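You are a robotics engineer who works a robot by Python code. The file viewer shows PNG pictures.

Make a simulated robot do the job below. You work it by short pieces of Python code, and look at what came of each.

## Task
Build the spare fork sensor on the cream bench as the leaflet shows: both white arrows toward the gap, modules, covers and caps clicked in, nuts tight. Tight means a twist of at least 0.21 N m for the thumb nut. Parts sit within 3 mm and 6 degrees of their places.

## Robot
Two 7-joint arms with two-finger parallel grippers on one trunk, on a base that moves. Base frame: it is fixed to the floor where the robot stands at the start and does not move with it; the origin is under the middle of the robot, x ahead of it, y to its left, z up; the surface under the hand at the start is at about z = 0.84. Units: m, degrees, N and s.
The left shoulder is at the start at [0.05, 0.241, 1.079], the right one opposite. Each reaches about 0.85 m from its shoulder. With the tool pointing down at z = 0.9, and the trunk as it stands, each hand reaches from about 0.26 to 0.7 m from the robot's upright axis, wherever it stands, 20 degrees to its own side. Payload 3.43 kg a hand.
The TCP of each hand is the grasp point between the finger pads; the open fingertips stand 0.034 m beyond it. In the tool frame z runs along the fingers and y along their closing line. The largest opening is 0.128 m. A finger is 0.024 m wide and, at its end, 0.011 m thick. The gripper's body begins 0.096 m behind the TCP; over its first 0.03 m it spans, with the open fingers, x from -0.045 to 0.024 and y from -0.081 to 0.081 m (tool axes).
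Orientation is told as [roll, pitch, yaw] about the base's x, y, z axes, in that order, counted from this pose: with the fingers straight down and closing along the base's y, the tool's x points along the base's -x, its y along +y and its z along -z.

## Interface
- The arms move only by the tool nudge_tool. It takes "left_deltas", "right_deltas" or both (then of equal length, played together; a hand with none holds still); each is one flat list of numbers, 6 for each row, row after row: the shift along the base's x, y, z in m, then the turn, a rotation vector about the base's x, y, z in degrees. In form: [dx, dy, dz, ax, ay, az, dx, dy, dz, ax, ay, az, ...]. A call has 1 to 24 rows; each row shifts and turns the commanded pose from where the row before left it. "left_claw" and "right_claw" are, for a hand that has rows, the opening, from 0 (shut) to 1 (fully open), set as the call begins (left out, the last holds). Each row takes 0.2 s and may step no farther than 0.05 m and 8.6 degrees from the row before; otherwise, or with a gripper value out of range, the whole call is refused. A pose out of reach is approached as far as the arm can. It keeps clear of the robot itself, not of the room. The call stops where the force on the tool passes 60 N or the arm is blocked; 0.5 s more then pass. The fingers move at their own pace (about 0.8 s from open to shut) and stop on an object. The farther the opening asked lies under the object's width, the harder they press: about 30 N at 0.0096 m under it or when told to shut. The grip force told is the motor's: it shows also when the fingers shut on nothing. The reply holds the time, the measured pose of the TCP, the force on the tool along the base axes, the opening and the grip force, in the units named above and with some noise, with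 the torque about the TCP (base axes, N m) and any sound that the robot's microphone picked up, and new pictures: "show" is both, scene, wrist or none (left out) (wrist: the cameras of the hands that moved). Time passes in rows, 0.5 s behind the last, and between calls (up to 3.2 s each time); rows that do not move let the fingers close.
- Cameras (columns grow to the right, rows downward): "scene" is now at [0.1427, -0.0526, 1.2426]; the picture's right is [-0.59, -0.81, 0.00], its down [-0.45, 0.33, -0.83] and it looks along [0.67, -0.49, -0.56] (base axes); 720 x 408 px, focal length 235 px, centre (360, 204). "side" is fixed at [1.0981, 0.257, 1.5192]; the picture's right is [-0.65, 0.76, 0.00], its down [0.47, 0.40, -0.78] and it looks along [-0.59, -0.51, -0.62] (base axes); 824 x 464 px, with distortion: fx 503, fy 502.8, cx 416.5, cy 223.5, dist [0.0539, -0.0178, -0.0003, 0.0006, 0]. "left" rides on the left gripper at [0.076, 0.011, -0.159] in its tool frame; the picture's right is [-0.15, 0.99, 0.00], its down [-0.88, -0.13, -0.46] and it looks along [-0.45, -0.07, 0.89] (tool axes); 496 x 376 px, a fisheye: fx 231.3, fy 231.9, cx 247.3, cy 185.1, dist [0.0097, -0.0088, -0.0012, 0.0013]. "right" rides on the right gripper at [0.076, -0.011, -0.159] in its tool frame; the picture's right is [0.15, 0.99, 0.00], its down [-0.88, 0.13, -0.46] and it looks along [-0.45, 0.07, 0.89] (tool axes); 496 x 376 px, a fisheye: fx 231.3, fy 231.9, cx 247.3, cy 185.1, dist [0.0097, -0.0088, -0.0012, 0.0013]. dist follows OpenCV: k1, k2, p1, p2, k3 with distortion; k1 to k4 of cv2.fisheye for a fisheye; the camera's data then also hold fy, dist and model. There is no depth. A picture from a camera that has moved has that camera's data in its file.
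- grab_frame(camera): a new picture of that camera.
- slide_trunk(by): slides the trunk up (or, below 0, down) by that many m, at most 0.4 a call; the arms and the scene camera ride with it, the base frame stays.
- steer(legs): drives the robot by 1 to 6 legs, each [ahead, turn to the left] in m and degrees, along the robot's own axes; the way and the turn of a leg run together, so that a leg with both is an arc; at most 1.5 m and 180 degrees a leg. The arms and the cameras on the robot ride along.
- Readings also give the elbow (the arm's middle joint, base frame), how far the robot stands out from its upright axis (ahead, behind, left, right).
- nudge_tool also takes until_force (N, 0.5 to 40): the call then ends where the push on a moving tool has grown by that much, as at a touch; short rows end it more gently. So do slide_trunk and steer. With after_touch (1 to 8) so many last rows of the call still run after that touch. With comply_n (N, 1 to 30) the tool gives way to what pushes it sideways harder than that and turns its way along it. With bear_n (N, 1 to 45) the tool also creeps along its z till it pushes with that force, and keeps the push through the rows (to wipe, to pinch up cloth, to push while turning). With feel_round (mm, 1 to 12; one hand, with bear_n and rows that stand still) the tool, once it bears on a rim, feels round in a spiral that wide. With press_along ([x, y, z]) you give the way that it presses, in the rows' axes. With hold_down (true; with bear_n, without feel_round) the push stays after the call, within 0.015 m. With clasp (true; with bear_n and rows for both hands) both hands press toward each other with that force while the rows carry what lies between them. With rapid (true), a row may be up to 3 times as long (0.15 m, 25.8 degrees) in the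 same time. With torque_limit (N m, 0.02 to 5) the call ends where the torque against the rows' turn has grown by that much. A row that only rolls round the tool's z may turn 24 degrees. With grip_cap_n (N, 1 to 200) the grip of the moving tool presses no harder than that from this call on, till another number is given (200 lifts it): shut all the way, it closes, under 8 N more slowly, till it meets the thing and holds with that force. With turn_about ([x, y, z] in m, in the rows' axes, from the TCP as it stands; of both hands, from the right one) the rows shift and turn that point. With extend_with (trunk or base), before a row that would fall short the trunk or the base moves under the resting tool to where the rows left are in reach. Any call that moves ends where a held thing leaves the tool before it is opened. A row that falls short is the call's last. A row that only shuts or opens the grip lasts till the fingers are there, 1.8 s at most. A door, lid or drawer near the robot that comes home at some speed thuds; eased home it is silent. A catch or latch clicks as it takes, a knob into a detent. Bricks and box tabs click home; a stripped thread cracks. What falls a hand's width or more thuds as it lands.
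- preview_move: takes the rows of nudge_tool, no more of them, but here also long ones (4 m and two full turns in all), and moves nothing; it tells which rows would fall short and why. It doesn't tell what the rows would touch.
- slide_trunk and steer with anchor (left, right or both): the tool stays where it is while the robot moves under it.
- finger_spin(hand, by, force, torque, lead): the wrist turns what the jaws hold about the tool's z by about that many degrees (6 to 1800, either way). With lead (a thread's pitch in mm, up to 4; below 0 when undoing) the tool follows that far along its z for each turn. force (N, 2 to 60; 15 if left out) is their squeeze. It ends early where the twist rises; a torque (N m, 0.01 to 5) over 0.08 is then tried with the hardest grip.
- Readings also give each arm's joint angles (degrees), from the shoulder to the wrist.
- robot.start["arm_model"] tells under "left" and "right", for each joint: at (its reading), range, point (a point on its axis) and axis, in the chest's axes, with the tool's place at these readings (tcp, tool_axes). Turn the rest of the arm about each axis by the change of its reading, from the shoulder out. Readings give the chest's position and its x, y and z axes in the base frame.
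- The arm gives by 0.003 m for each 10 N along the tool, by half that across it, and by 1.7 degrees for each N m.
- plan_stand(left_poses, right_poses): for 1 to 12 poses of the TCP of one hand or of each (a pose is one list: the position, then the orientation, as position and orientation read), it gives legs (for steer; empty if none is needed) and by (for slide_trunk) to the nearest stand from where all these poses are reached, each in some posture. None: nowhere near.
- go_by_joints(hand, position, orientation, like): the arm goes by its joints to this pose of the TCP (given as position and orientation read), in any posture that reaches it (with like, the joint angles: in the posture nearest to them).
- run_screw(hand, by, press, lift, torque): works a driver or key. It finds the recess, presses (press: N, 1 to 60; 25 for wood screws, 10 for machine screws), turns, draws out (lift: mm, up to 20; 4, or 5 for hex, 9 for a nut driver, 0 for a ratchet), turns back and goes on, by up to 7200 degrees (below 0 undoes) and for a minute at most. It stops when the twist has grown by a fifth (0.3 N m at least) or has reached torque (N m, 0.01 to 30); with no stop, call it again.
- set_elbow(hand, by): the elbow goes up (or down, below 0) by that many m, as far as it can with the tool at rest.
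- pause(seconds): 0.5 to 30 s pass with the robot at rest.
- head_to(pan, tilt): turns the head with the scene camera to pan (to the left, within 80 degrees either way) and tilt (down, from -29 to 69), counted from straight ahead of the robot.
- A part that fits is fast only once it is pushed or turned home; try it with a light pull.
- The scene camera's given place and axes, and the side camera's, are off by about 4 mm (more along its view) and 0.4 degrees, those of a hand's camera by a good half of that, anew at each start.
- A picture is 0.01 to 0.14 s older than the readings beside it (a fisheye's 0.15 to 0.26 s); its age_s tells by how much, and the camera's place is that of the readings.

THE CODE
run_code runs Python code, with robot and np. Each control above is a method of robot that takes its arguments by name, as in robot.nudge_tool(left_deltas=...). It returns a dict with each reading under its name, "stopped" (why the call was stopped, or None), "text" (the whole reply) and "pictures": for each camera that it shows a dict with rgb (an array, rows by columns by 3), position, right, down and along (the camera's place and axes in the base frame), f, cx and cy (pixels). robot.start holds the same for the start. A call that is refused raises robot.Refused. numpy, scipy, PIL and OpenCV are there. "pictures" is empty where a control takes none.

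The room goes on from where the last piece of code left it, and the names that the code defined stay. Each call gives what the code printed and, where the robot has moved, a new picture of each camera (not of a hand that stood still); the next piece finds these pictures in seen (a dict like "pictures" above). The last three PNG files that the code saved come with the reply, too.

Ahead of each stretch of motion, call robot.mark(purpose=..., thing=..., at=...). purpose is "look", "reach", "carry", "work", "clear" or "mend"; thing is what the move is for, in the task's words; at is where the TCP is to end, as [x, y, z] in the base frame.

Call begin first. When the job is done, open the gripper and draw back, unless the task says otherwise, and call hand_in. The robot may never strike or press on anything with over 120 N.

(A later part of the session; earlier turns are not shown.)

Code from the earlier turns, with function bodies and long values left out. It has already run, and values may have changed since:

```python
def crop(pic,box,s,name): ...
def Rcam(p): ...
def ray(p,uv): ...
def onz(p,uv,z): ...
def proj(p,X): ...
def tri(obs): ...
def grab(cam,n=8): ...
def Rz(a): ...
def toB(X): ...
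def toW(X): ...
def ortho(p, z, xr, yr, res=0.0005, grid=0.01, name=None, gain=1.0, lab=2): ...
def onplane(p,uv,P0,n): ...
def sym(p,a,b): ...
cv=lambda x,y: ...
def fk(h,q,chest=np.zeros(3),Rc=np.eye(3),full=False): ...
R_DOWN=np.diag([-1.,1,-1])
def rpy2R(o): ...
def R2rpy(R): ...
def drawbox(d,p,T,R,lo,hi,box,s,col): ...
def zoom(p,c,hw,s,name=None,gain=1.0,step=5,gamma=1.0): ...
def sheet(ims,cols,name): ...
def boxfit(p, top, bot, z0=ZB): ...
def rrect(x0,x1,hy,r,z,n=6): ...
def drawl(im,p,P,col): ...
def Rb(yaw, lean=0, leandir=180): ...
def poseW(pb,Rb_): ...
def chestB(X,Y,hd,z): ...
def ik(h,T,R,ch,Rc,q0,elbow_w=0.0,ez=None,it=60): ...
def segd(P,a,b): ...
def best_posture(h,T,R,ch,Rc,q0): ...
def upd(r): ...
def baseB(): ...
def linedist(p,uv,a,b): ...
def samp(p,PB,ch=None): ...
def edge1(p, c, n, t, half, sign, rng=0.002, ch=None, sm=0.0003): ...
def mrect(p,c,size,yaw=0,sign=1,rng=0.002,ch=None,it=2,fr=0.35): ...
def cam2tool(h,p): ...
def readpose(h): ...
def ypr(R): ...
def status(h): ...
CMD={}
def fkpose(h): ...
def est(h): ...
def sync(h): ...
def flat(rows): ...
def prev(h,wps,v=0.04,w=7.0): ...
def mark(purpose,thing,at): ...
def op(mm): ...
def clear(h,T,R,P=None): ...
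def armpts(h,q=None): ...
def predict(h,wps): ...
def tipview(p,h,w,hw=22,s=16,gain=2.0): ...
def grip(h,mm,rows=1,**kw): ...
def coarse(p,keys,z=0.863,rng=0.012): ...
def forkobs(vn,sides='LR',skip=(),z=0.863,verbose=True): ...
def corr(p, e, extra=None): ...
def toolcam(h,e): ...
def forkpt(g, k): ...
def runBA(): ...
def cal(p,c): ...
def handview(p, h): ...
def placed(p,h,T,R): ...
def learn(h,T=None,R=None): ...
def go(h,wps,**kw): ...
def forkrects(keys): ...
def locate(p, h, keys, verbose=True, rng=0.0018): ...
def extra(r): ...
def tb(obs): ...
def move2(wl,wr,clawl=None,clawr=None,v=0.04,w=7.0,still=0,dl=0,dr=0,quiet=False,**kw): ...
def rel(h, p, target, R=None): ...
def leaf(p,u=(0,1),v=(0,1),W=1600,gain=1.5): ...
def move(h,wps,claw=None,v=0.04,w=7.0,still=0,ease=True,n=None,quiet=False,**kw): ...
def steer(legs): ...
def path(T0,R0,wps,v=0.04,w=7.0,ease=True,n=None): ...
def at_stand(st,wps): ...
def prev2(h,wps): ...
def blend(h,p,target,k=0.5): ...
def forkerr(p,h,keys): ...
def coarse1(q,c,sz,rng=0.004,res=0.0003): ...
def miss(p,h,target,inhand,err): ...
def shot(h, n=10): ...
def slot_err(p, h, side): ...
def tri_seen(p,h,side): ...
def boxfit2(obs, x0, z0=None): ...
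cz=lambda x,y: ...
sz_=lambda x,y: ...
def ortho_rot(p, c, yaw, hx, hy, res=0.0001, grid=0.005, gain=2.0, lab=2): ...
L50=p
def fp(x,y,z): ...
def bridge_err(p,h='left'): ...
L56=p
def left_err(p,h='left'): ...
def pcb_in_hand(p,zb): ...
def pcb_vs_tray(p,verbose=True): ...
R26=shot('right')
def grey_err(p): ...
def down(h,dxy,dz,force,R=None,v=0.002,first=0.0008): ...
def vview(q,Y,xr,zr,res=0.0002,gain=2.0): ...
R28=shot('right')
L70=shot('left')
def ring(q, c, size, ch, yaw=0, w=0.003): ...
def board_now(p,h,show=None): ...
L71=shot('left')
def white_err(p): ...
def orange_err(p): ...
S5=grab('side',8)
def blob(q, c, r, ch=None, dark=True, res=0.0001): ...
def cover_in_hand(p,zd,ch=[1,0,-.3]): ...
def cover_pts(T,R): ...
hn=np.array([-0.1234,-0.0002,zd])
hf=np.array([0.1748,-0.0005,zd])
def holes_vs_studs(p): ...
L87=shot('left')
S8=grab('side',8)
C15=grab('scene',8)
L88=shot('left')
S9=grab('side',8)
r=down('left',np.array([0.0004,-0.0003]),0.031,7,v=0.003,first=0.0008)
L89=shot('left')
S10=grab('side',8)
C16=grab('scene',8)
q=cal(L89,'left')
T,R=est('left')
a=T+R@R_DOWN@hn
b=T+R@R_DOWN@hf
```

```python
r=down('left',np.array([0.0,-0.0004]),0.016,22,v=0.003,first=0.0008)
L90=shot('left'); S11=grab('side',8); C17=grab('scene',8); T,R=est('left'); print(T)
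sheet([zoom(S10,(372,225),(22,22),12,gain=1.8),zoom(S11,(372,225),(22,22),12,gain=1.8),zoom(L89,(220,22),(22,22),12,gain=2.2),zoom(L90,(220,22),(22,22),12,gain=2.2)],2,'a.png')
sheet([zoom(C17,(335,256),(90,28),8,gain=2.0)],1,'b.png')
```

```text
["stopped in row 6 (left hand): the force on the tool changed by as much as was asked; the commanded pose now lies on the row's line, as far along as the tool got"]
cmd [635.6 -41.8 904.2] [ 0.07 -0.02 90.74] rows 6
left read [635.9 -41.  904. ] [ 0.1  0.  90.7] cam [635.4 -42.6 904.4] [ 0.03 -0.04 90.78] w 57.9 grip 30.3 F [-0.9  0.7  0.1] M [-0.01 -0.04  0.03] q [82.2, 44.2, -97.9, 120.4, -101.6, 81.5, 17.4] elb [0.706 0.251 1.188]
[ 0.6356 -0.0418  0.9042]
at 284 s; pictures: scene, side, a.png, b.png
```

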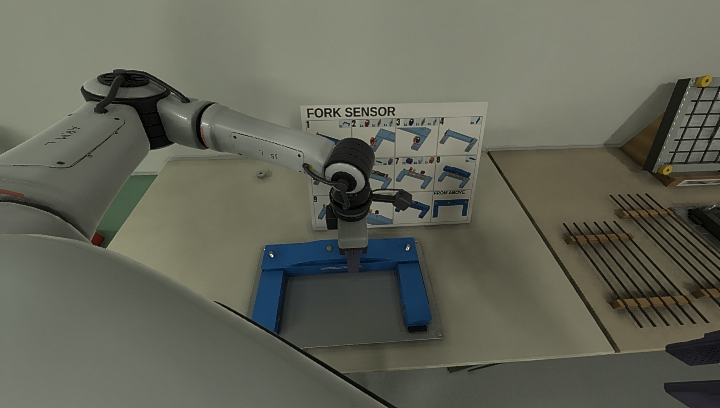

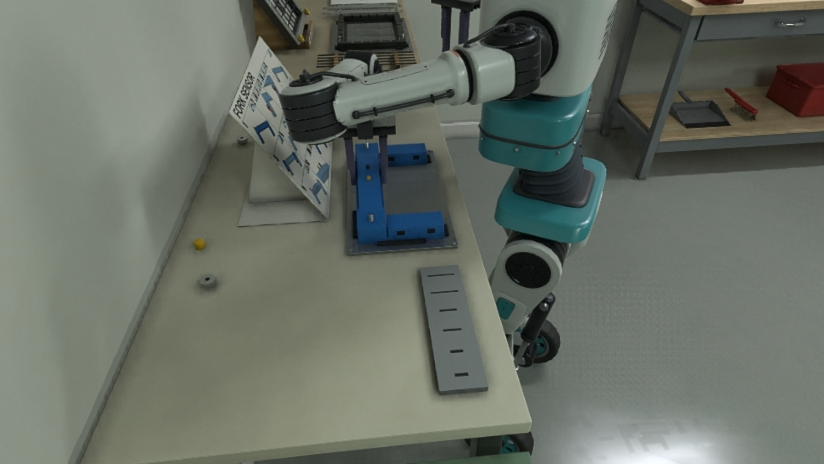

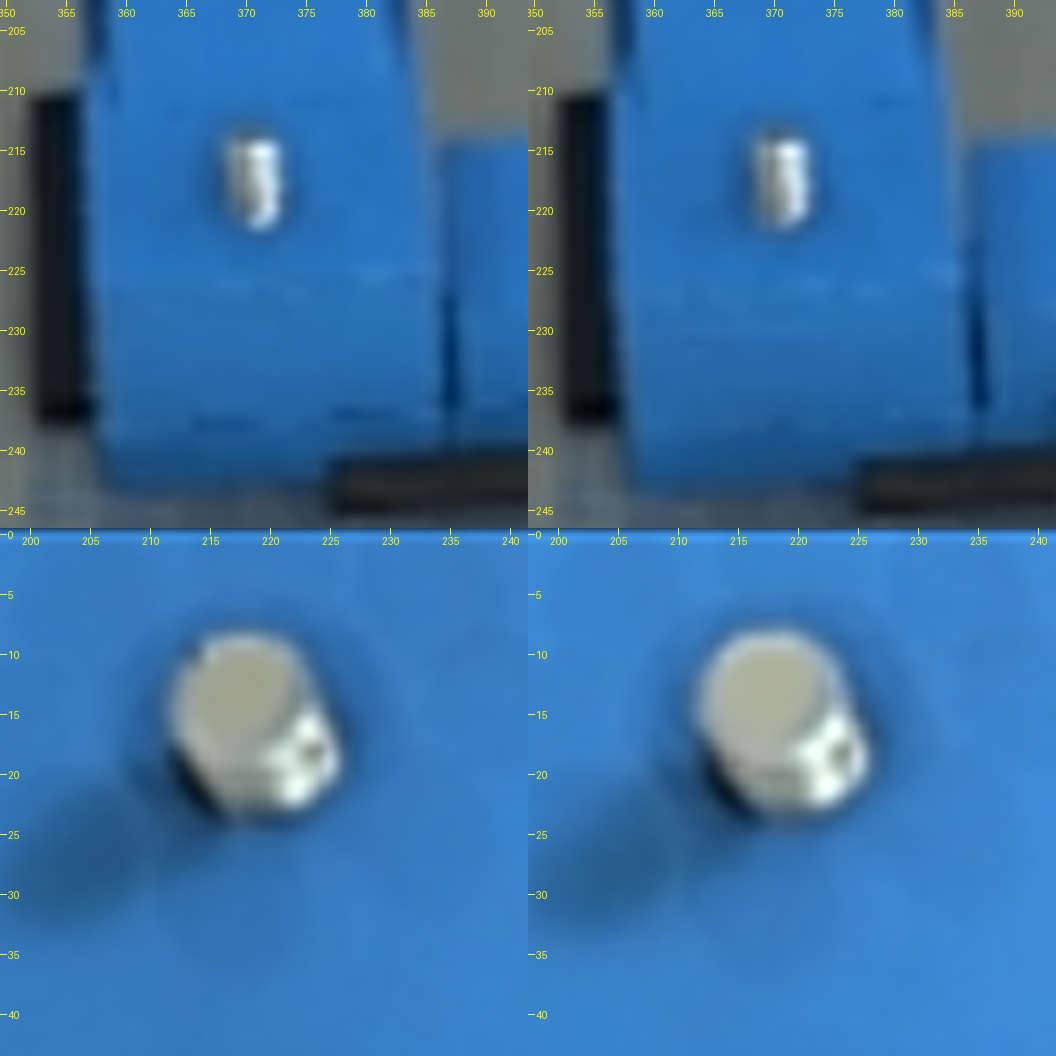

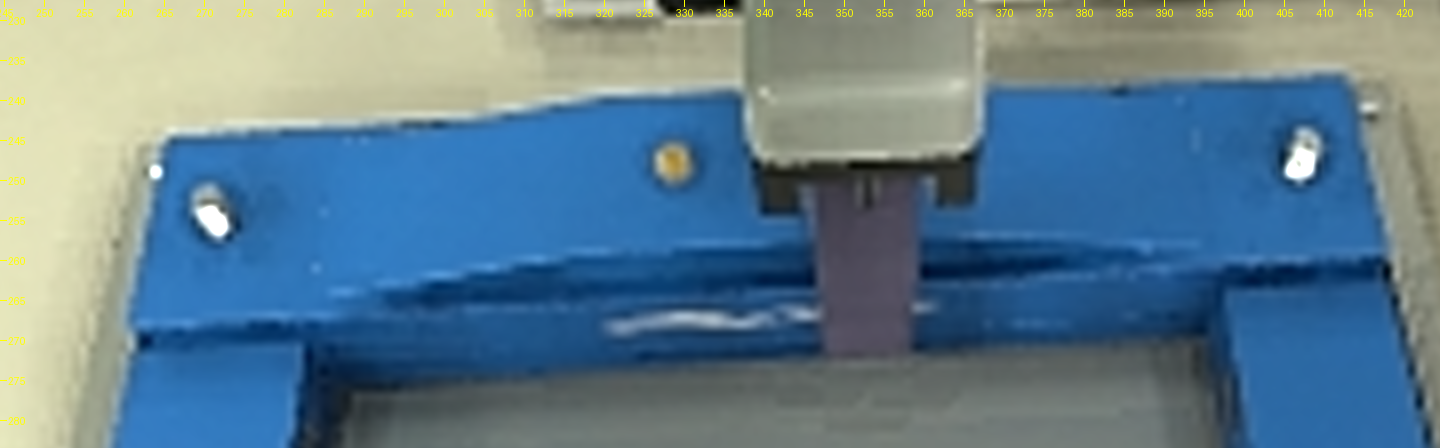

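```python
q50=cal(L50,'left'); q56=cal(L56,'left'); q5=cal(S5,'side')
print(tb([(q50,(84.7,37.8)),(q56,(464.4,109.0)),(q5,(206.8,278.3))]))
ims=[zoom(L50,(87,38),(20,20),12,gain=1.7),zoom(L56,(461,108),(20,20),12,gain=1.7),zoom(S11,(207,281),(16,16),15,gain=1.6),
zoom(L71,(103,176),(20,20),12,gain=1.9),zoom(L70,(114,173),(20,20),12,gain=1.9),zoom(S11,(199,244),(16,16),15,gain=1.6)]
sheet(ims,3,'a.png')
# leaflet steps 8, 9, 10 close up
sheet([zoom(R28,(220,30),(130,32),5,gain=2.0),zoom(R26,(105,65),(90,60),6,gain=2.0)],1,'b.png')
```

```text
(array([941.9, 232.6, 853.5]), np.float64(0.7))
at 284 s; pictures: a.png, b.png
```

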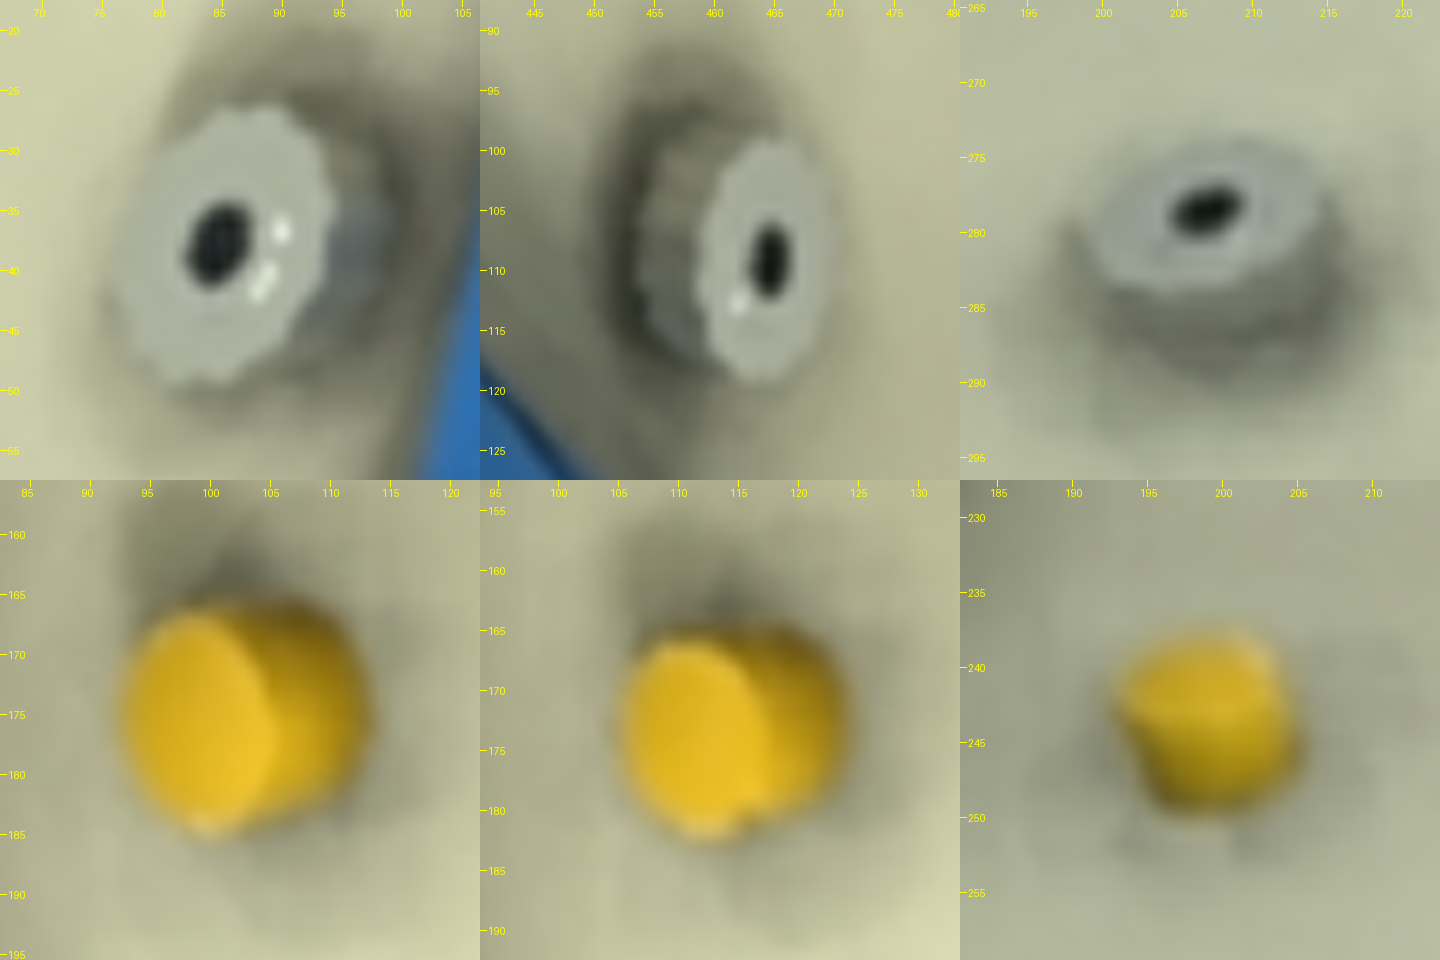

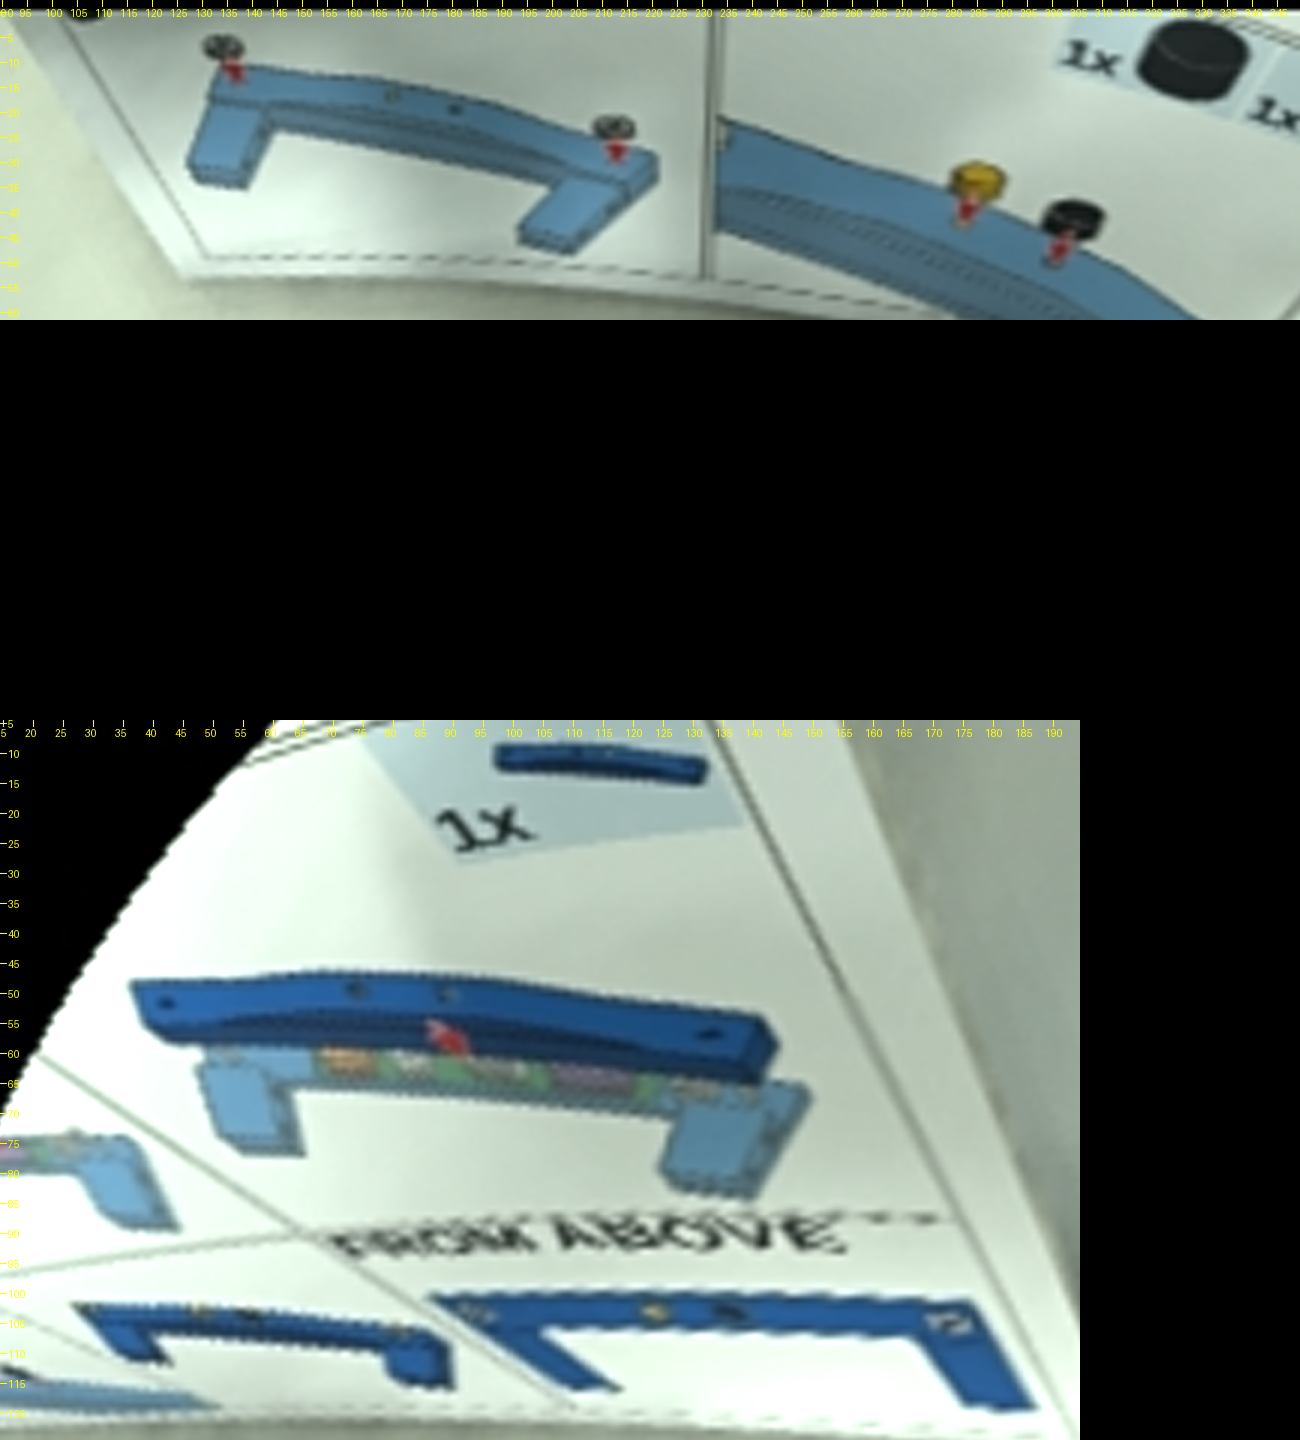

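```python
T=CMD['left'][0].copy(); n1=np.array([0.9419,0.2326])
wl=[([T[0],T[1],0.955],None),([0.65,0.02,0.975],None),([0.76,0.215,0.965],None),([0.92,0.235,0.935],None),([n1[0],n1[1],0.915],None),([n1[0],n1[1],0.902],None)]
rows,pq=path(*CMD['left'],wl,0.03,7)
print([min(v if np.isscalar(v) else min(v) for v in clear('left',a,b).values()) for a,b in pq])
mark('clear','bridge cover',[T[0],T[1],0.955])
r=grip('left',68)
r=move('left',wl[:3],v=0.04,ease=False,quiet=True)
mark('reach','thumb nut',[n1[0],n1[1],0.877])
r=move('left',wl[3:],claw=op(42),v=0.035,still=2)
L91=shot('left'); q=cal(L91,'left'); print(blob(q,[n1[0],n1[1],0.8535],0.004),cam2tool('left',L91)[0])
sheet([ortho_rot(q,[n1[0],n1[1],z],0,0.025,0.025,0.0001,0.005,1.8) for z in(0.8535,0.843)],2,'a.png')
```

```text
[112, 126, 130, 127, 120, 111, 102, 99, 105, 116, 126, 131, 118, 102, 87, 76, 75, 49, 29, 29]
left read [636.4 -40.3 903.2] [ 0.1 -0.1 90.7] cam [636.6 -40.5 903.6] [ 0.07 -0.1  90.73] w 67.7 grip 0.1 F [-0.6  0.2  0.6] M [ 0.02 -0.01  0.01] q [82.1, 44.3, -97.9, 120.4, -101.7, 81.4, 17.4] elb [0.702 0.25  1.188]
cmd [941.9 232.6 902. ] [ 0.    0.   90.75] rows 9
left read [939.6 232.7 902.4] [ 0.2  0.  90.6] cam [939.7 232.8 900.8] [ 0.23 -0.05 90.67] w 42.0 grip 0.0 F [-0.1  0.   0.3] M [ 0.02  0.01 -0.03] q [80.7, 63.0, -93.1, 59.4, -87.7, 78.2, -63.7] elb [0.667 0.34  1.198]
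(array([0.9404, 0.235 , 0.8535]), np.float64(0.008223432922887778)) [0.9396 0.2328 0.9016]
at 289 s; pictures: scene, left, side, a.png
```

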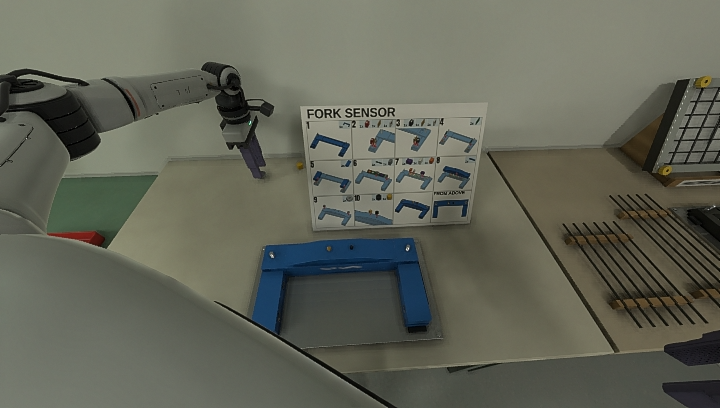

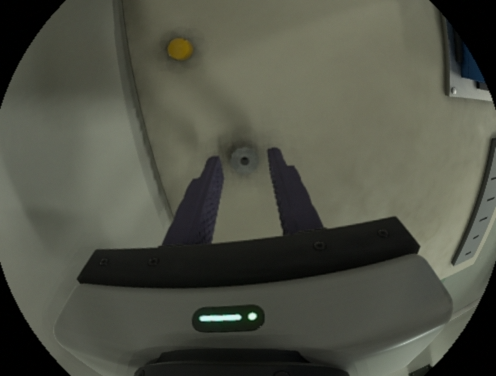

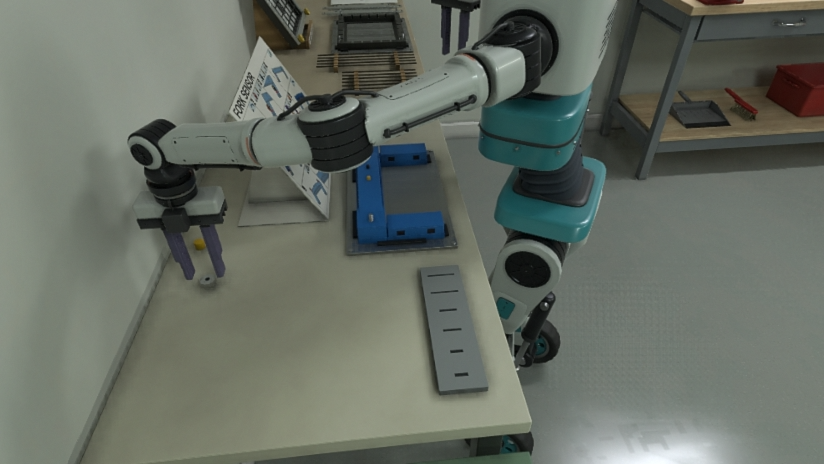

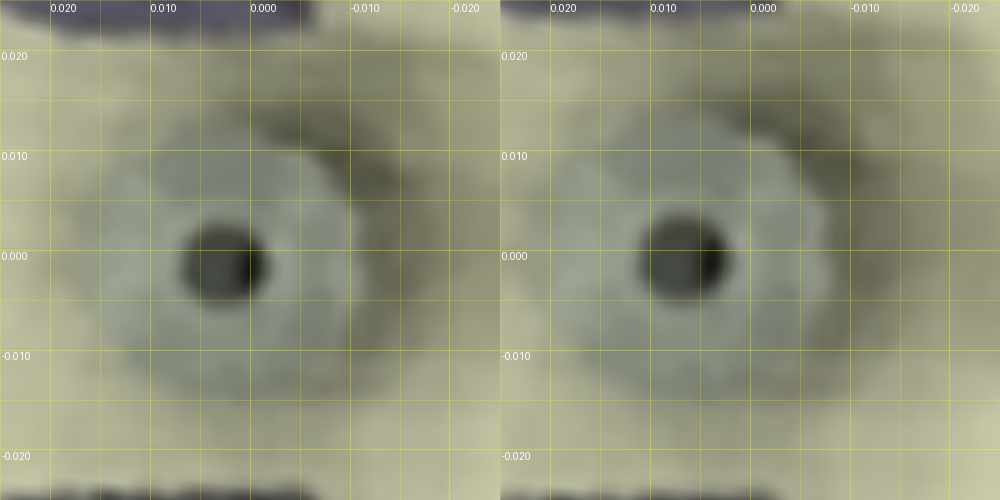

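```python
r=move('left',[([0.9422,0.2343,0.892],None),([0.9422,0.2343,0.8775],None)],v=0.013,claw=op(38),quiet=True)
r=grip('left',12,rows=3)
L92=shot('left'); Tl,Rl=est('left'); print(Tl,ypr(Rl)); hl=handview(L92,'left')
for z in(0.853,0.854,0.855): print(z,blob(hl,[0,0,z-Tl[2]],0.004), blob(cal(L91,'left'),[0.9404,0.235,z],0.004)[0],blob(cal(L92,'left'),[0.9404,0.235,z],0.004)[0])
sheet([ortho(hl,z-Tl[2],(-0.025,0.025),(-0.025,0.025),0.0001,0.005,None,2.2,2) for z in(0.854,0.843)],2,'a.png')
```

```text
left read [942.1 233.6 878.1] [ 0.1 -0.1 90.5] cam [942.4 233.7 876.3] [ 0.1   0.07 90.71] w 26.6 grip 29.7 F [-1.2 -0.  -0.1] M [ 0.01 -0.01  0.04] q [77.8, 61.6, -93.2, 56.9, -87.1, 75.2, -64.9] elb [0.669 0.337 1.19 ]
[0.9422 0.2337 0.8772] [ 0.1  -0.02 90.61]
0.853 (array([-0.0001, -0.0002, -0.0242]), np.float64(0.007991614270367813)) [0.9404 0.2352 0.853 ] [0.9424 0.2335 0.853 ]
0.854 (array([-0.0005, -0.0001, -0.0232]), np.float64(0.00797844182656995)) [0.9404 0.2348 0.854 ] [0.9423 0.2331 0.854 ]
0.855 (array([-0.0009, -0.    , -0.0222]), np.float64(0.007948719793754225)) [0.9403 0.2344 0.855 ] [0.9422 0.2327 0.855 ]
at 291 s; pictures: scene, left, side, a.png
```

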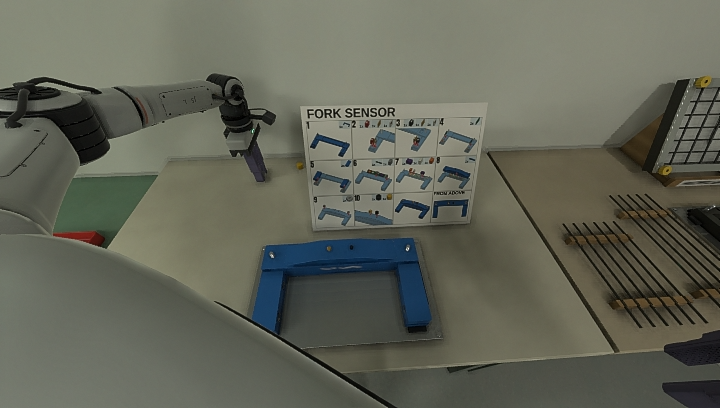

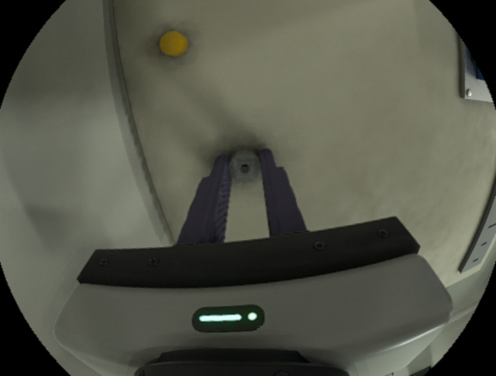

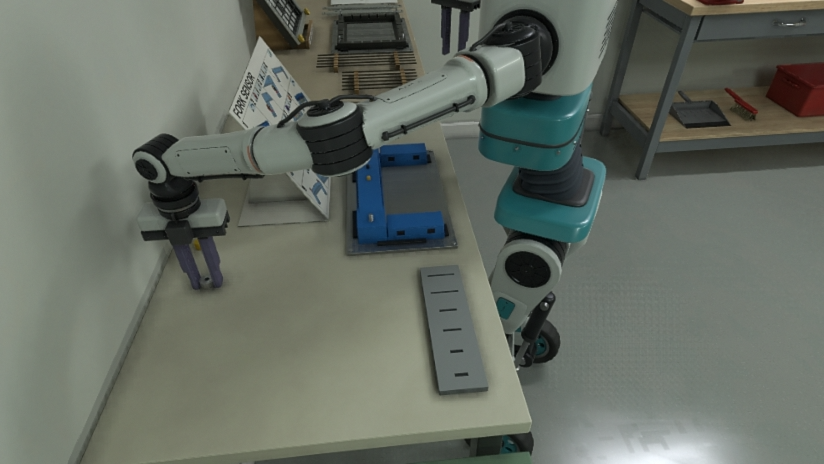

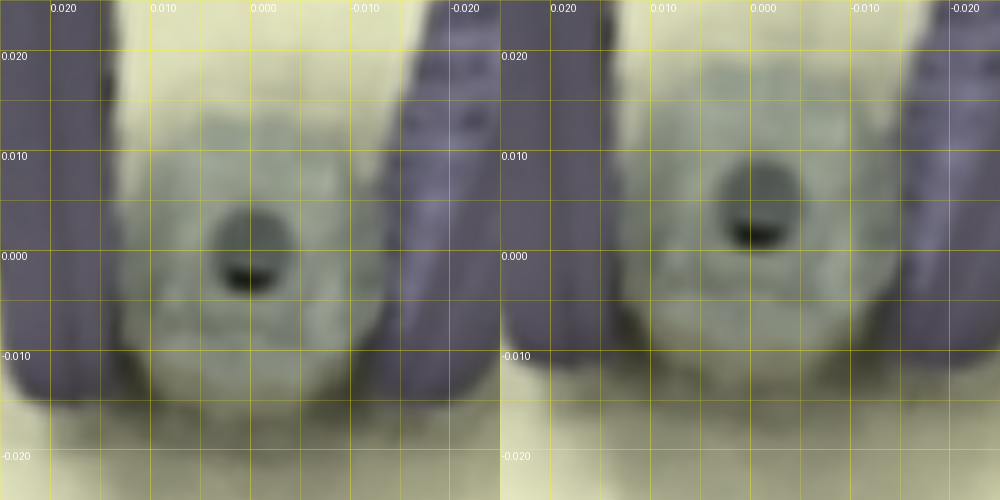

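```python
sL=np.array([0.6338,0.1335,0.905]); nb=0.839-Tl[2]; nt=0.854-Tl[2]
mark('carry','thumb nut',[sL[0],sL[1],0.905-nb])
T=CMD['left'][0].copy()
wps=[(T+[-0.002,0,0.025],None),([0.88,0.232,0.95],None),([0.72,0.195,0.98],None),([sL[0]+0.008,sL[1]+0.006,0.985],None),([sL[0],sL[1],0.968],None)]
r=move('left',wps,v=0.04,still=2)
L93=shot('left'); q=cal(L93,'left'); T,R=est('left'); print(T)
sheet([ortho_rot(q,[sL[0],sL[1],z],0,0.04,0.04,0.00014,0.005,2.0) for z in(0.888,0.905)],2,'a.png')
```

```text
cmd [633.8 133.5 968. ] [ 0.    0.   90.75] rows 13
left read [633.  134.3 966.6] [ 0.   0.  90.7] cam [632.2 132.  968. ] [ 0.07 -0.03 90.76] w 26.6 grip 29.8 F [ 0.5 -0.1 -1. ] M [-0.05 -0.01 -0.04] q [81.2, 85.0, -86.8, 141.3, -94.7, 87.1, -3.7] elb [0.589 0.433 1.219]
[0.6326 0.1331 0.9673]
at 294 s; pictures: scene, left, side, a.png
```

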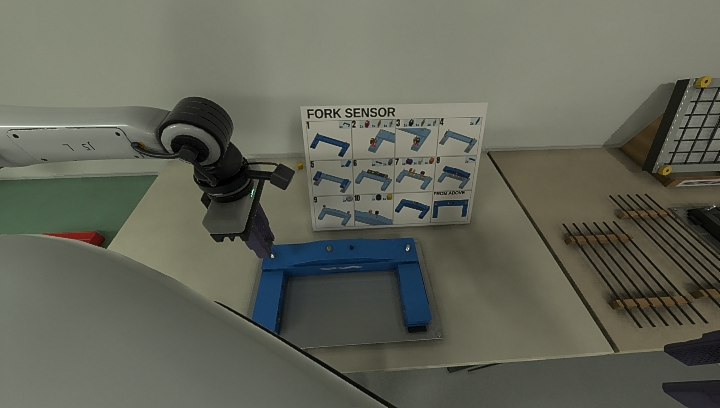

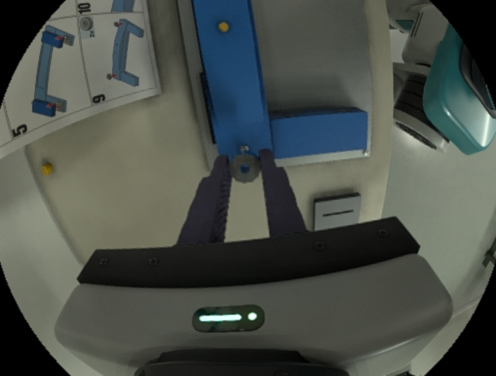

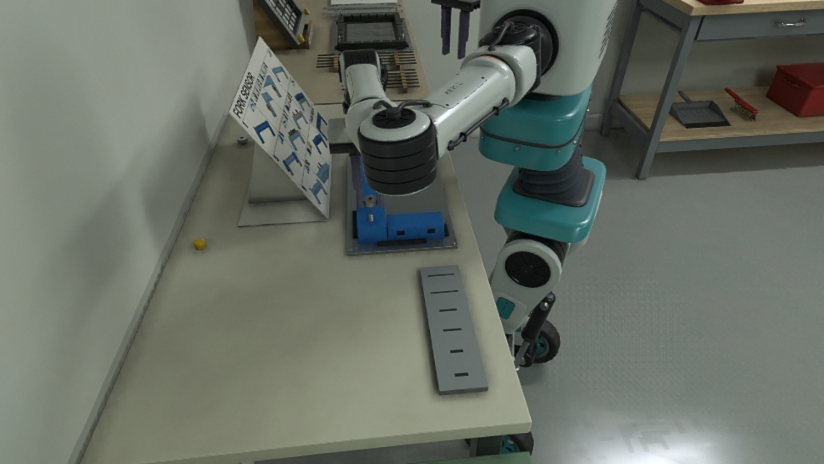

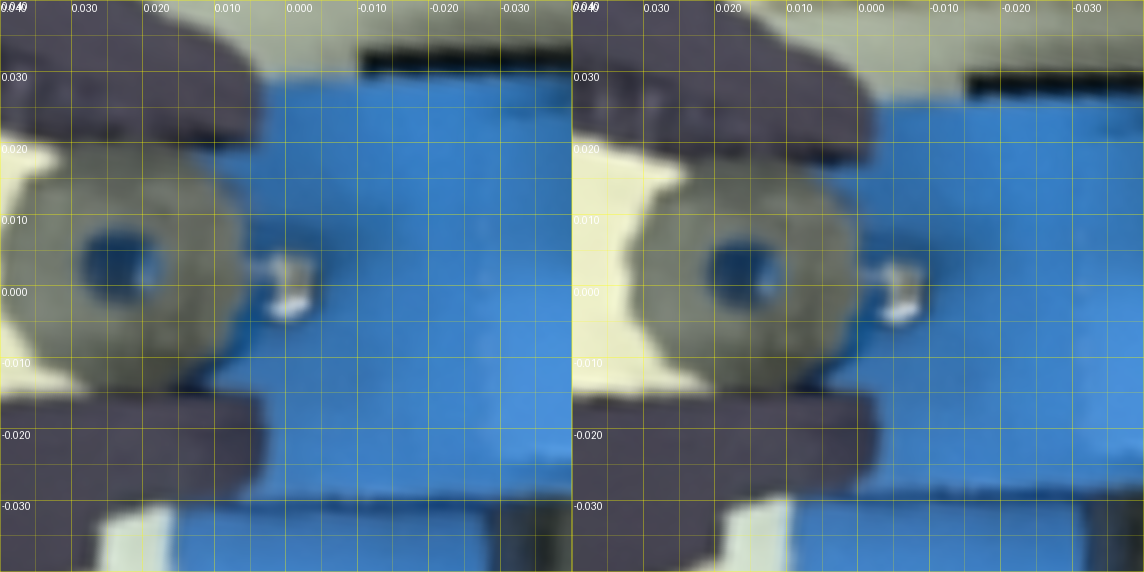

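```python
sL=np.array([0.6335,0.1335,0.905])
def left_refs(p):
    q=cal(p,'left'); fy=np.radians(0.65); ex=Rz(fy)@[1.,0,0]; ey=Rz(fy)@[0,1.,0]; s=np.r_[sL[:2],0.888]
    bk=np.mean([edge1(q,s+ex*0.029+ey*y,ex,ey,0.003,-1,0.003,[-.7,0,1])[0] for y in(-0.018,-0.024)])
    inn=np.mean([-edge1(q,np.r_[sL[:2],0.882]+ex*x-ey*0.026,-ey,ex,0.006,-1,0.003,[-1,0,1])[0] for x in(-0.06,-0.08,-0.1)])
    out=np.mean([edge1(q,np.r_[sL[:2],0.882]+ex*x+ey*0.020,ey,ex,0.006,-1,0.003,[-1,0,1])[0] for x in(-0.07,-0.09,-0.11)])
    pg=blob(q,np.r_[sL[:2],0.911]-ey*0.123,0.004,[1,.5,-1],dark=False)[0]-(np.r_[sL[:2],0.911]-ey*0.123)
    v=np.array([bk,pg[0],inn,out,pg[1]]); print('back,pegx | inner,outer,pegy',(v*1e3).round(2)); return v
ref=left_refs(L93)
T=CMD['left'][0].copy()
r=move('left',[([0.6343,0.1337,0.958],None),([0.6343,0.1337,0.9462],None)],v=0.01,still=3)
L94=shot('left'); v=left_refs(L94)-ref; print((v*1e3).round(2)); e=np.array([v[:2].mean(),v[2:].mean(),0])
nin=np.array([0,0,nb]); d=miss(L94,'left',sL,nin,e)
sheet([zoom(L94,(244,160),(24,24),12,gain=2.4),zoom(grab('side'),(371,212),(18,18),16,gain=1.8)],2,'a.png')
```

```text
back,pegx | inner,outer,pegy [ 0.61 -0.16 -0.83 -0.91 -2.71]
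cmd [634.3 133.7 946.2] [ 0.    0.   90.75] rows 7
left read [633.2 132.6 946.2] [ 0.1  0.  90.5] cam [634.5 132.7 946.7] [ 0.1   0.01 90.66] w 26.6 grip 30.1 F [-0.2  0.1 -1. ] M [-0.   -0.01  0.01] q [78.2, 84.5, -88.9, 140.5, -98.8, 84.1, -3.6] elb [0.593 0.43  1.211]
back,pegx | inner,outer,pegy [ 1.08  0.06 -0.5  -0.38 -2.98]
[ 0.47  0.22  0.33  0.54 -0.28]
to go [ 0.07  1.03 -3.24]
at 295 s; pictures: scene, left, side, a.png
```

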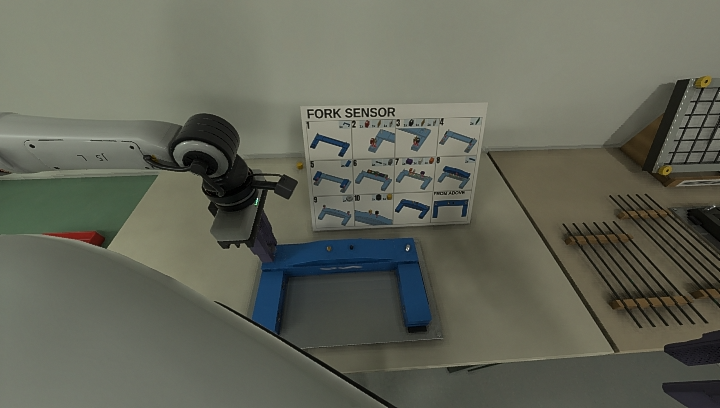

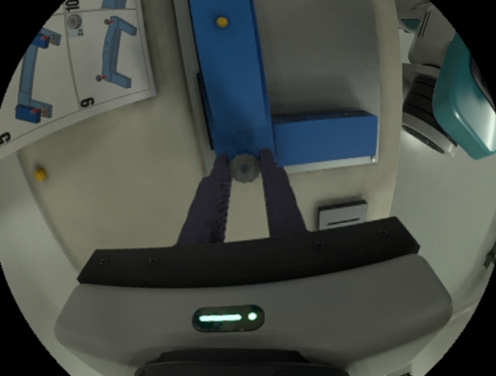

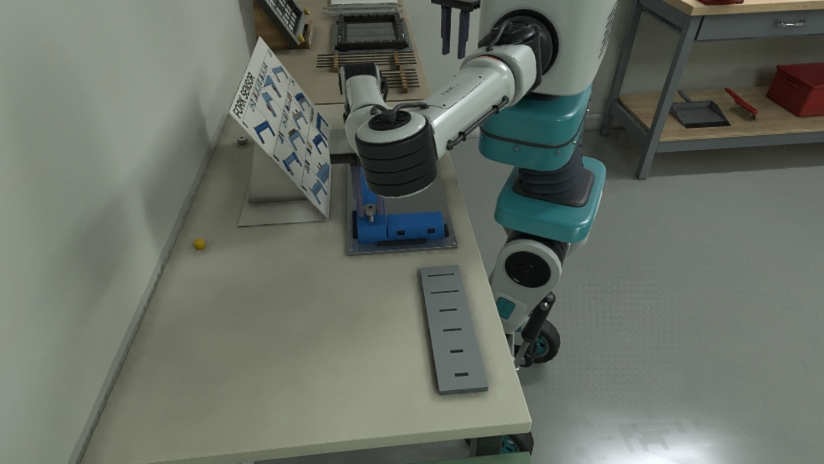

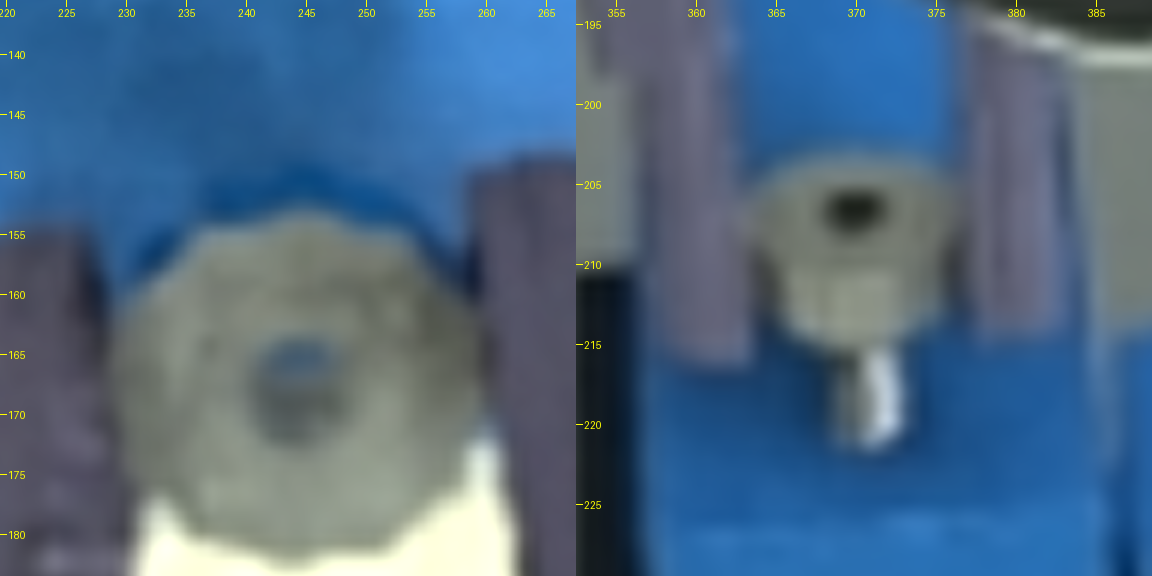

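```python
r=down('left',np.array([0.0,0.0008]),0.014,3.5,first=0.0006,v=0.0015)
L95=shot('left'); v=left_refs(L95)-ref; e=np.array([v[:2].mean(),v[2:4].mean(),0]); d=miss(L95,'left',sL,nin,e)
S12=grab('side',10)
sheet([zoom(L95,(244,160),(24,24),12,gain=2.4),zoom(S12,(371,212),(18,18),16,gain=1.8)],2,'a.png')
```

```text
["stopped in row 10 (left hand): the force on the tool changed by as much as was asked; the commanded pose now lies on the row's line, as far along as the tool got"]
cmd [634.  133.6 934.7] [ 0.11  0.1  90.7 ] rows 10
left read [634.5 133.7 934.1] [ 0.1  0.2 90.7] cam [633.5 133.5 935.4] [ 0.11  0.01 90.69] w 26.6 grip 29.6 F [ 0.1 -0.3  0. ] M [-0.04 -0.02 -0.01] q [76.4, 84.4, -89.9, 140.1, -101.1, 82.3, -3.7] elb [0.596 0.43  1.214]
back,pegx | inner,outer,pegy [ 1.12  0.42 -0.22 -0.13 -2.46]
to go [0.1  0.65 8.46]
at 298 s; pictures: scene, left, side, a.png
```

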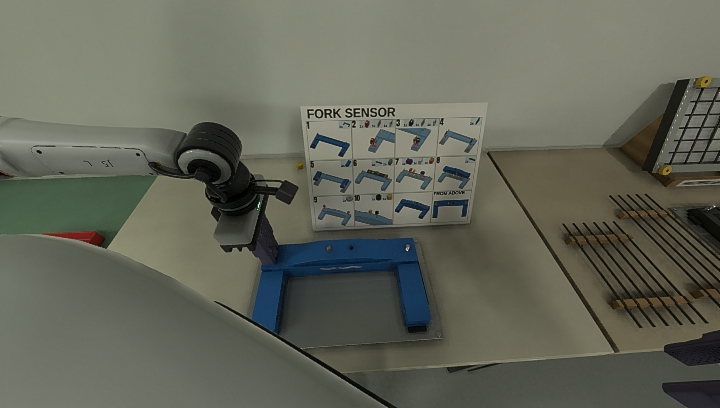

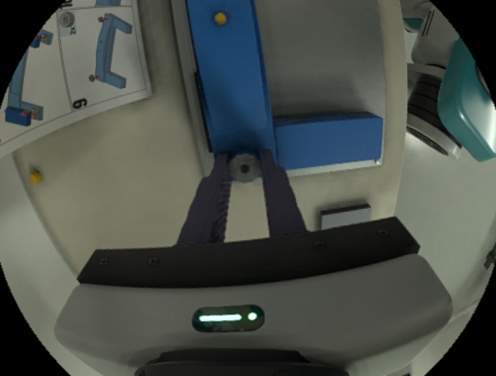

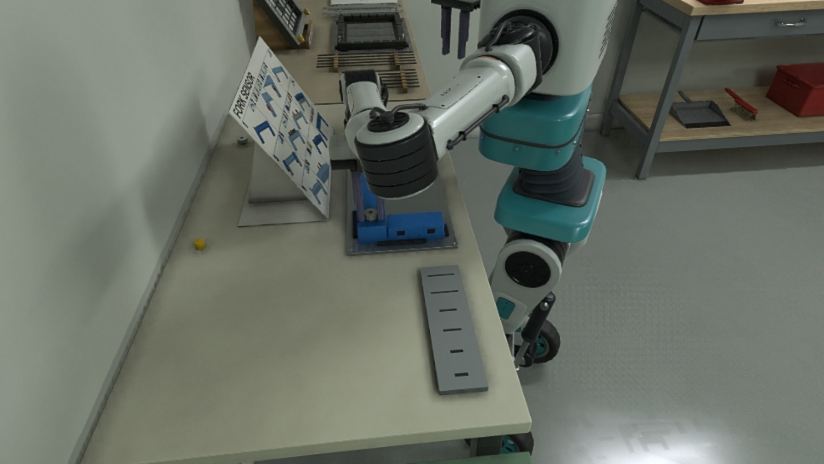

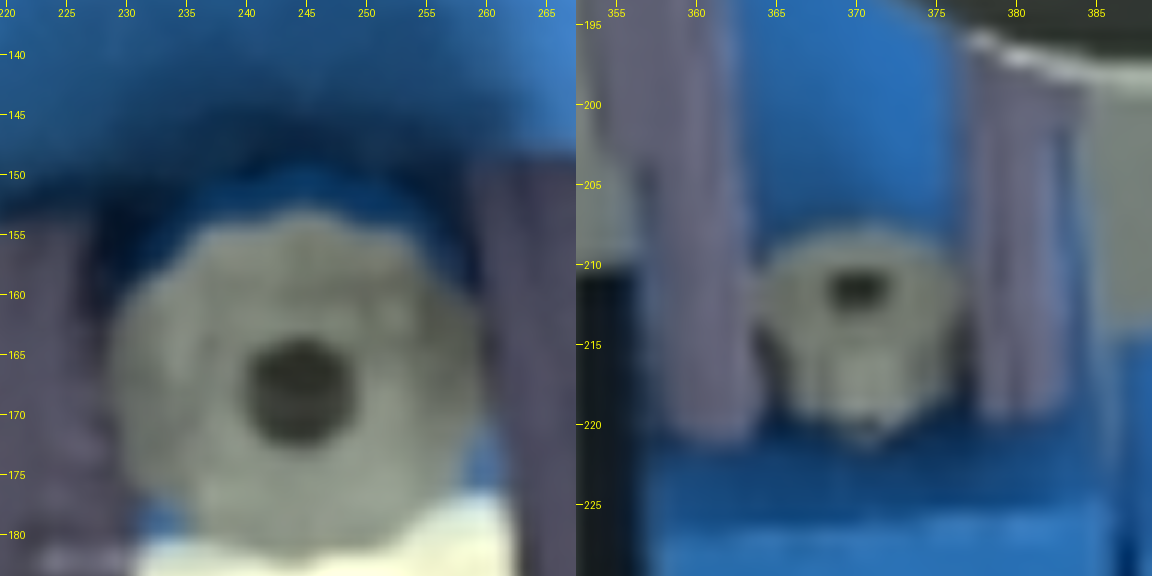

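```python
mark('work','thumb nut',[sL[0],sL[1],0.9265])
def nut_z_side(p,s,z0):
    q=cal(p,'side'); best=None
    uv=proj(q,toW(np.array([[s[0],s[1],z0]])))[0]; g=p['rgbf'].mean(2); x0,y0=int(round(uv[0])),int(round(uv[1]))
    W=g[y0-4:y0+5,x0-4:x0+5]; w=np.clip(np.percentile(W,45)-W-8,0,None); yy,xx=np.mgrid[y0-4:y0+5,x0-4:x0+5]
    return (w*xx).sum()/w.sum(),(w*yy).sum()/w.sum(),uv
print(nut_z_side(S12,sL,0.9115))
r=upd(robot.finger_spin(hand='left',by=360,force=15,torque=0.3,lead=1.5)); print(r['text'])
sync('left'); status('left')
L96=shot('left'); S13=grab('side',10); T,R=est('left'); print(T); hl=handview(L96,'left')
print(nut_z_side(S13,sL,0.91))
sheet([zoom(L96,(244,160),(24,24),12,gain=2.4),zoom(S13,(371,212),(18,18),16,gain=1.8)],2,'a.png')
```

```text
Traceback (most recent call last):
  File "code153", line 7, in <module>
    print(nut_z_side(S12,sL,0.9115))
          ~~~~~~~~~~^^^^^^^^^^^^^^^
  File "code153", line 4, in nut_z_side
    uv=proj(q,toW(np.array([[s[0],s[1],z0]])))[0]; g=p['rgbf'].mean(2); x0,y0=int(round(uv[0])),int(round(uv[1]))
                                                                                        ~~^^^
IndexError: invalid index to scalar variable.
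at 298 s; pictures: none, as the robot has not moved
```

```python
def nut_z_side(p,s,z0):
    q=cal(p,'side')
    uv=np.ravel(proj(q,toW(np.array([[s[0],s[1],z0]])))); g=p['rgbf'].mean(2); x0,y0=int(round(uv[0])),int(round(uv[1]))
    W=g[y0-3:y0+4,x0-3:x0+4]; w=np.clip(np.percentile(W,60)-W-8,0,None); yy,xx=np.mgrid[y0-3:y0+4,x0-3:x0+4]
    return (w*xx).sum()/w.sum(),(w*yy).sum()/w.sum(),uv
print(nut_z_side(S12,sL,0.9115))
r=upd(robot.finger_spin(hand='left',by=360,force=15,torque=0.3,lead=1.5)); print(extra(r),r['stopped'])
sync('left'); status('left')
L96=shot('left'); S13=grab('side',10); T,R=est('left'); print(T); hl=handview(L96,'left')
print(nut_z_side(S13,sL,0.91))
sheet([zoom(L96,(244,160),(24,24),12,gain=2.4),zoom(S13,(371,212),(18,18),16,gain=1.8)],2,'a.png')
```

```text
(np.float64(370.146863349003), np.float64(211.68260658129356), array([370.7777, 211.7379]))
['fingers rolled: 360.0', 'strokes: 4'] None
left read [633.4 132.3 933.6] [-0.1  0.1 90.4] cam [633.9 133.8 933.3] [-0.18  0.11 90.48] w 41.7 grip 0.1 F [ 0.4 -0.   0.2] M [-0.02 -0.04 -0.01] q [50.8, 83.6, -63.6, 140.2, -102.5, 85.0, -4.1] elb [0.591 0.431 1.202]
[0.6337 0.133  0.9334]
(np.float64(370.1984853927204), np.float64(212.12101891762453), array([370.8244, 212.3358]))
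at 325 s; pictures: scene, left, side, a.png
```

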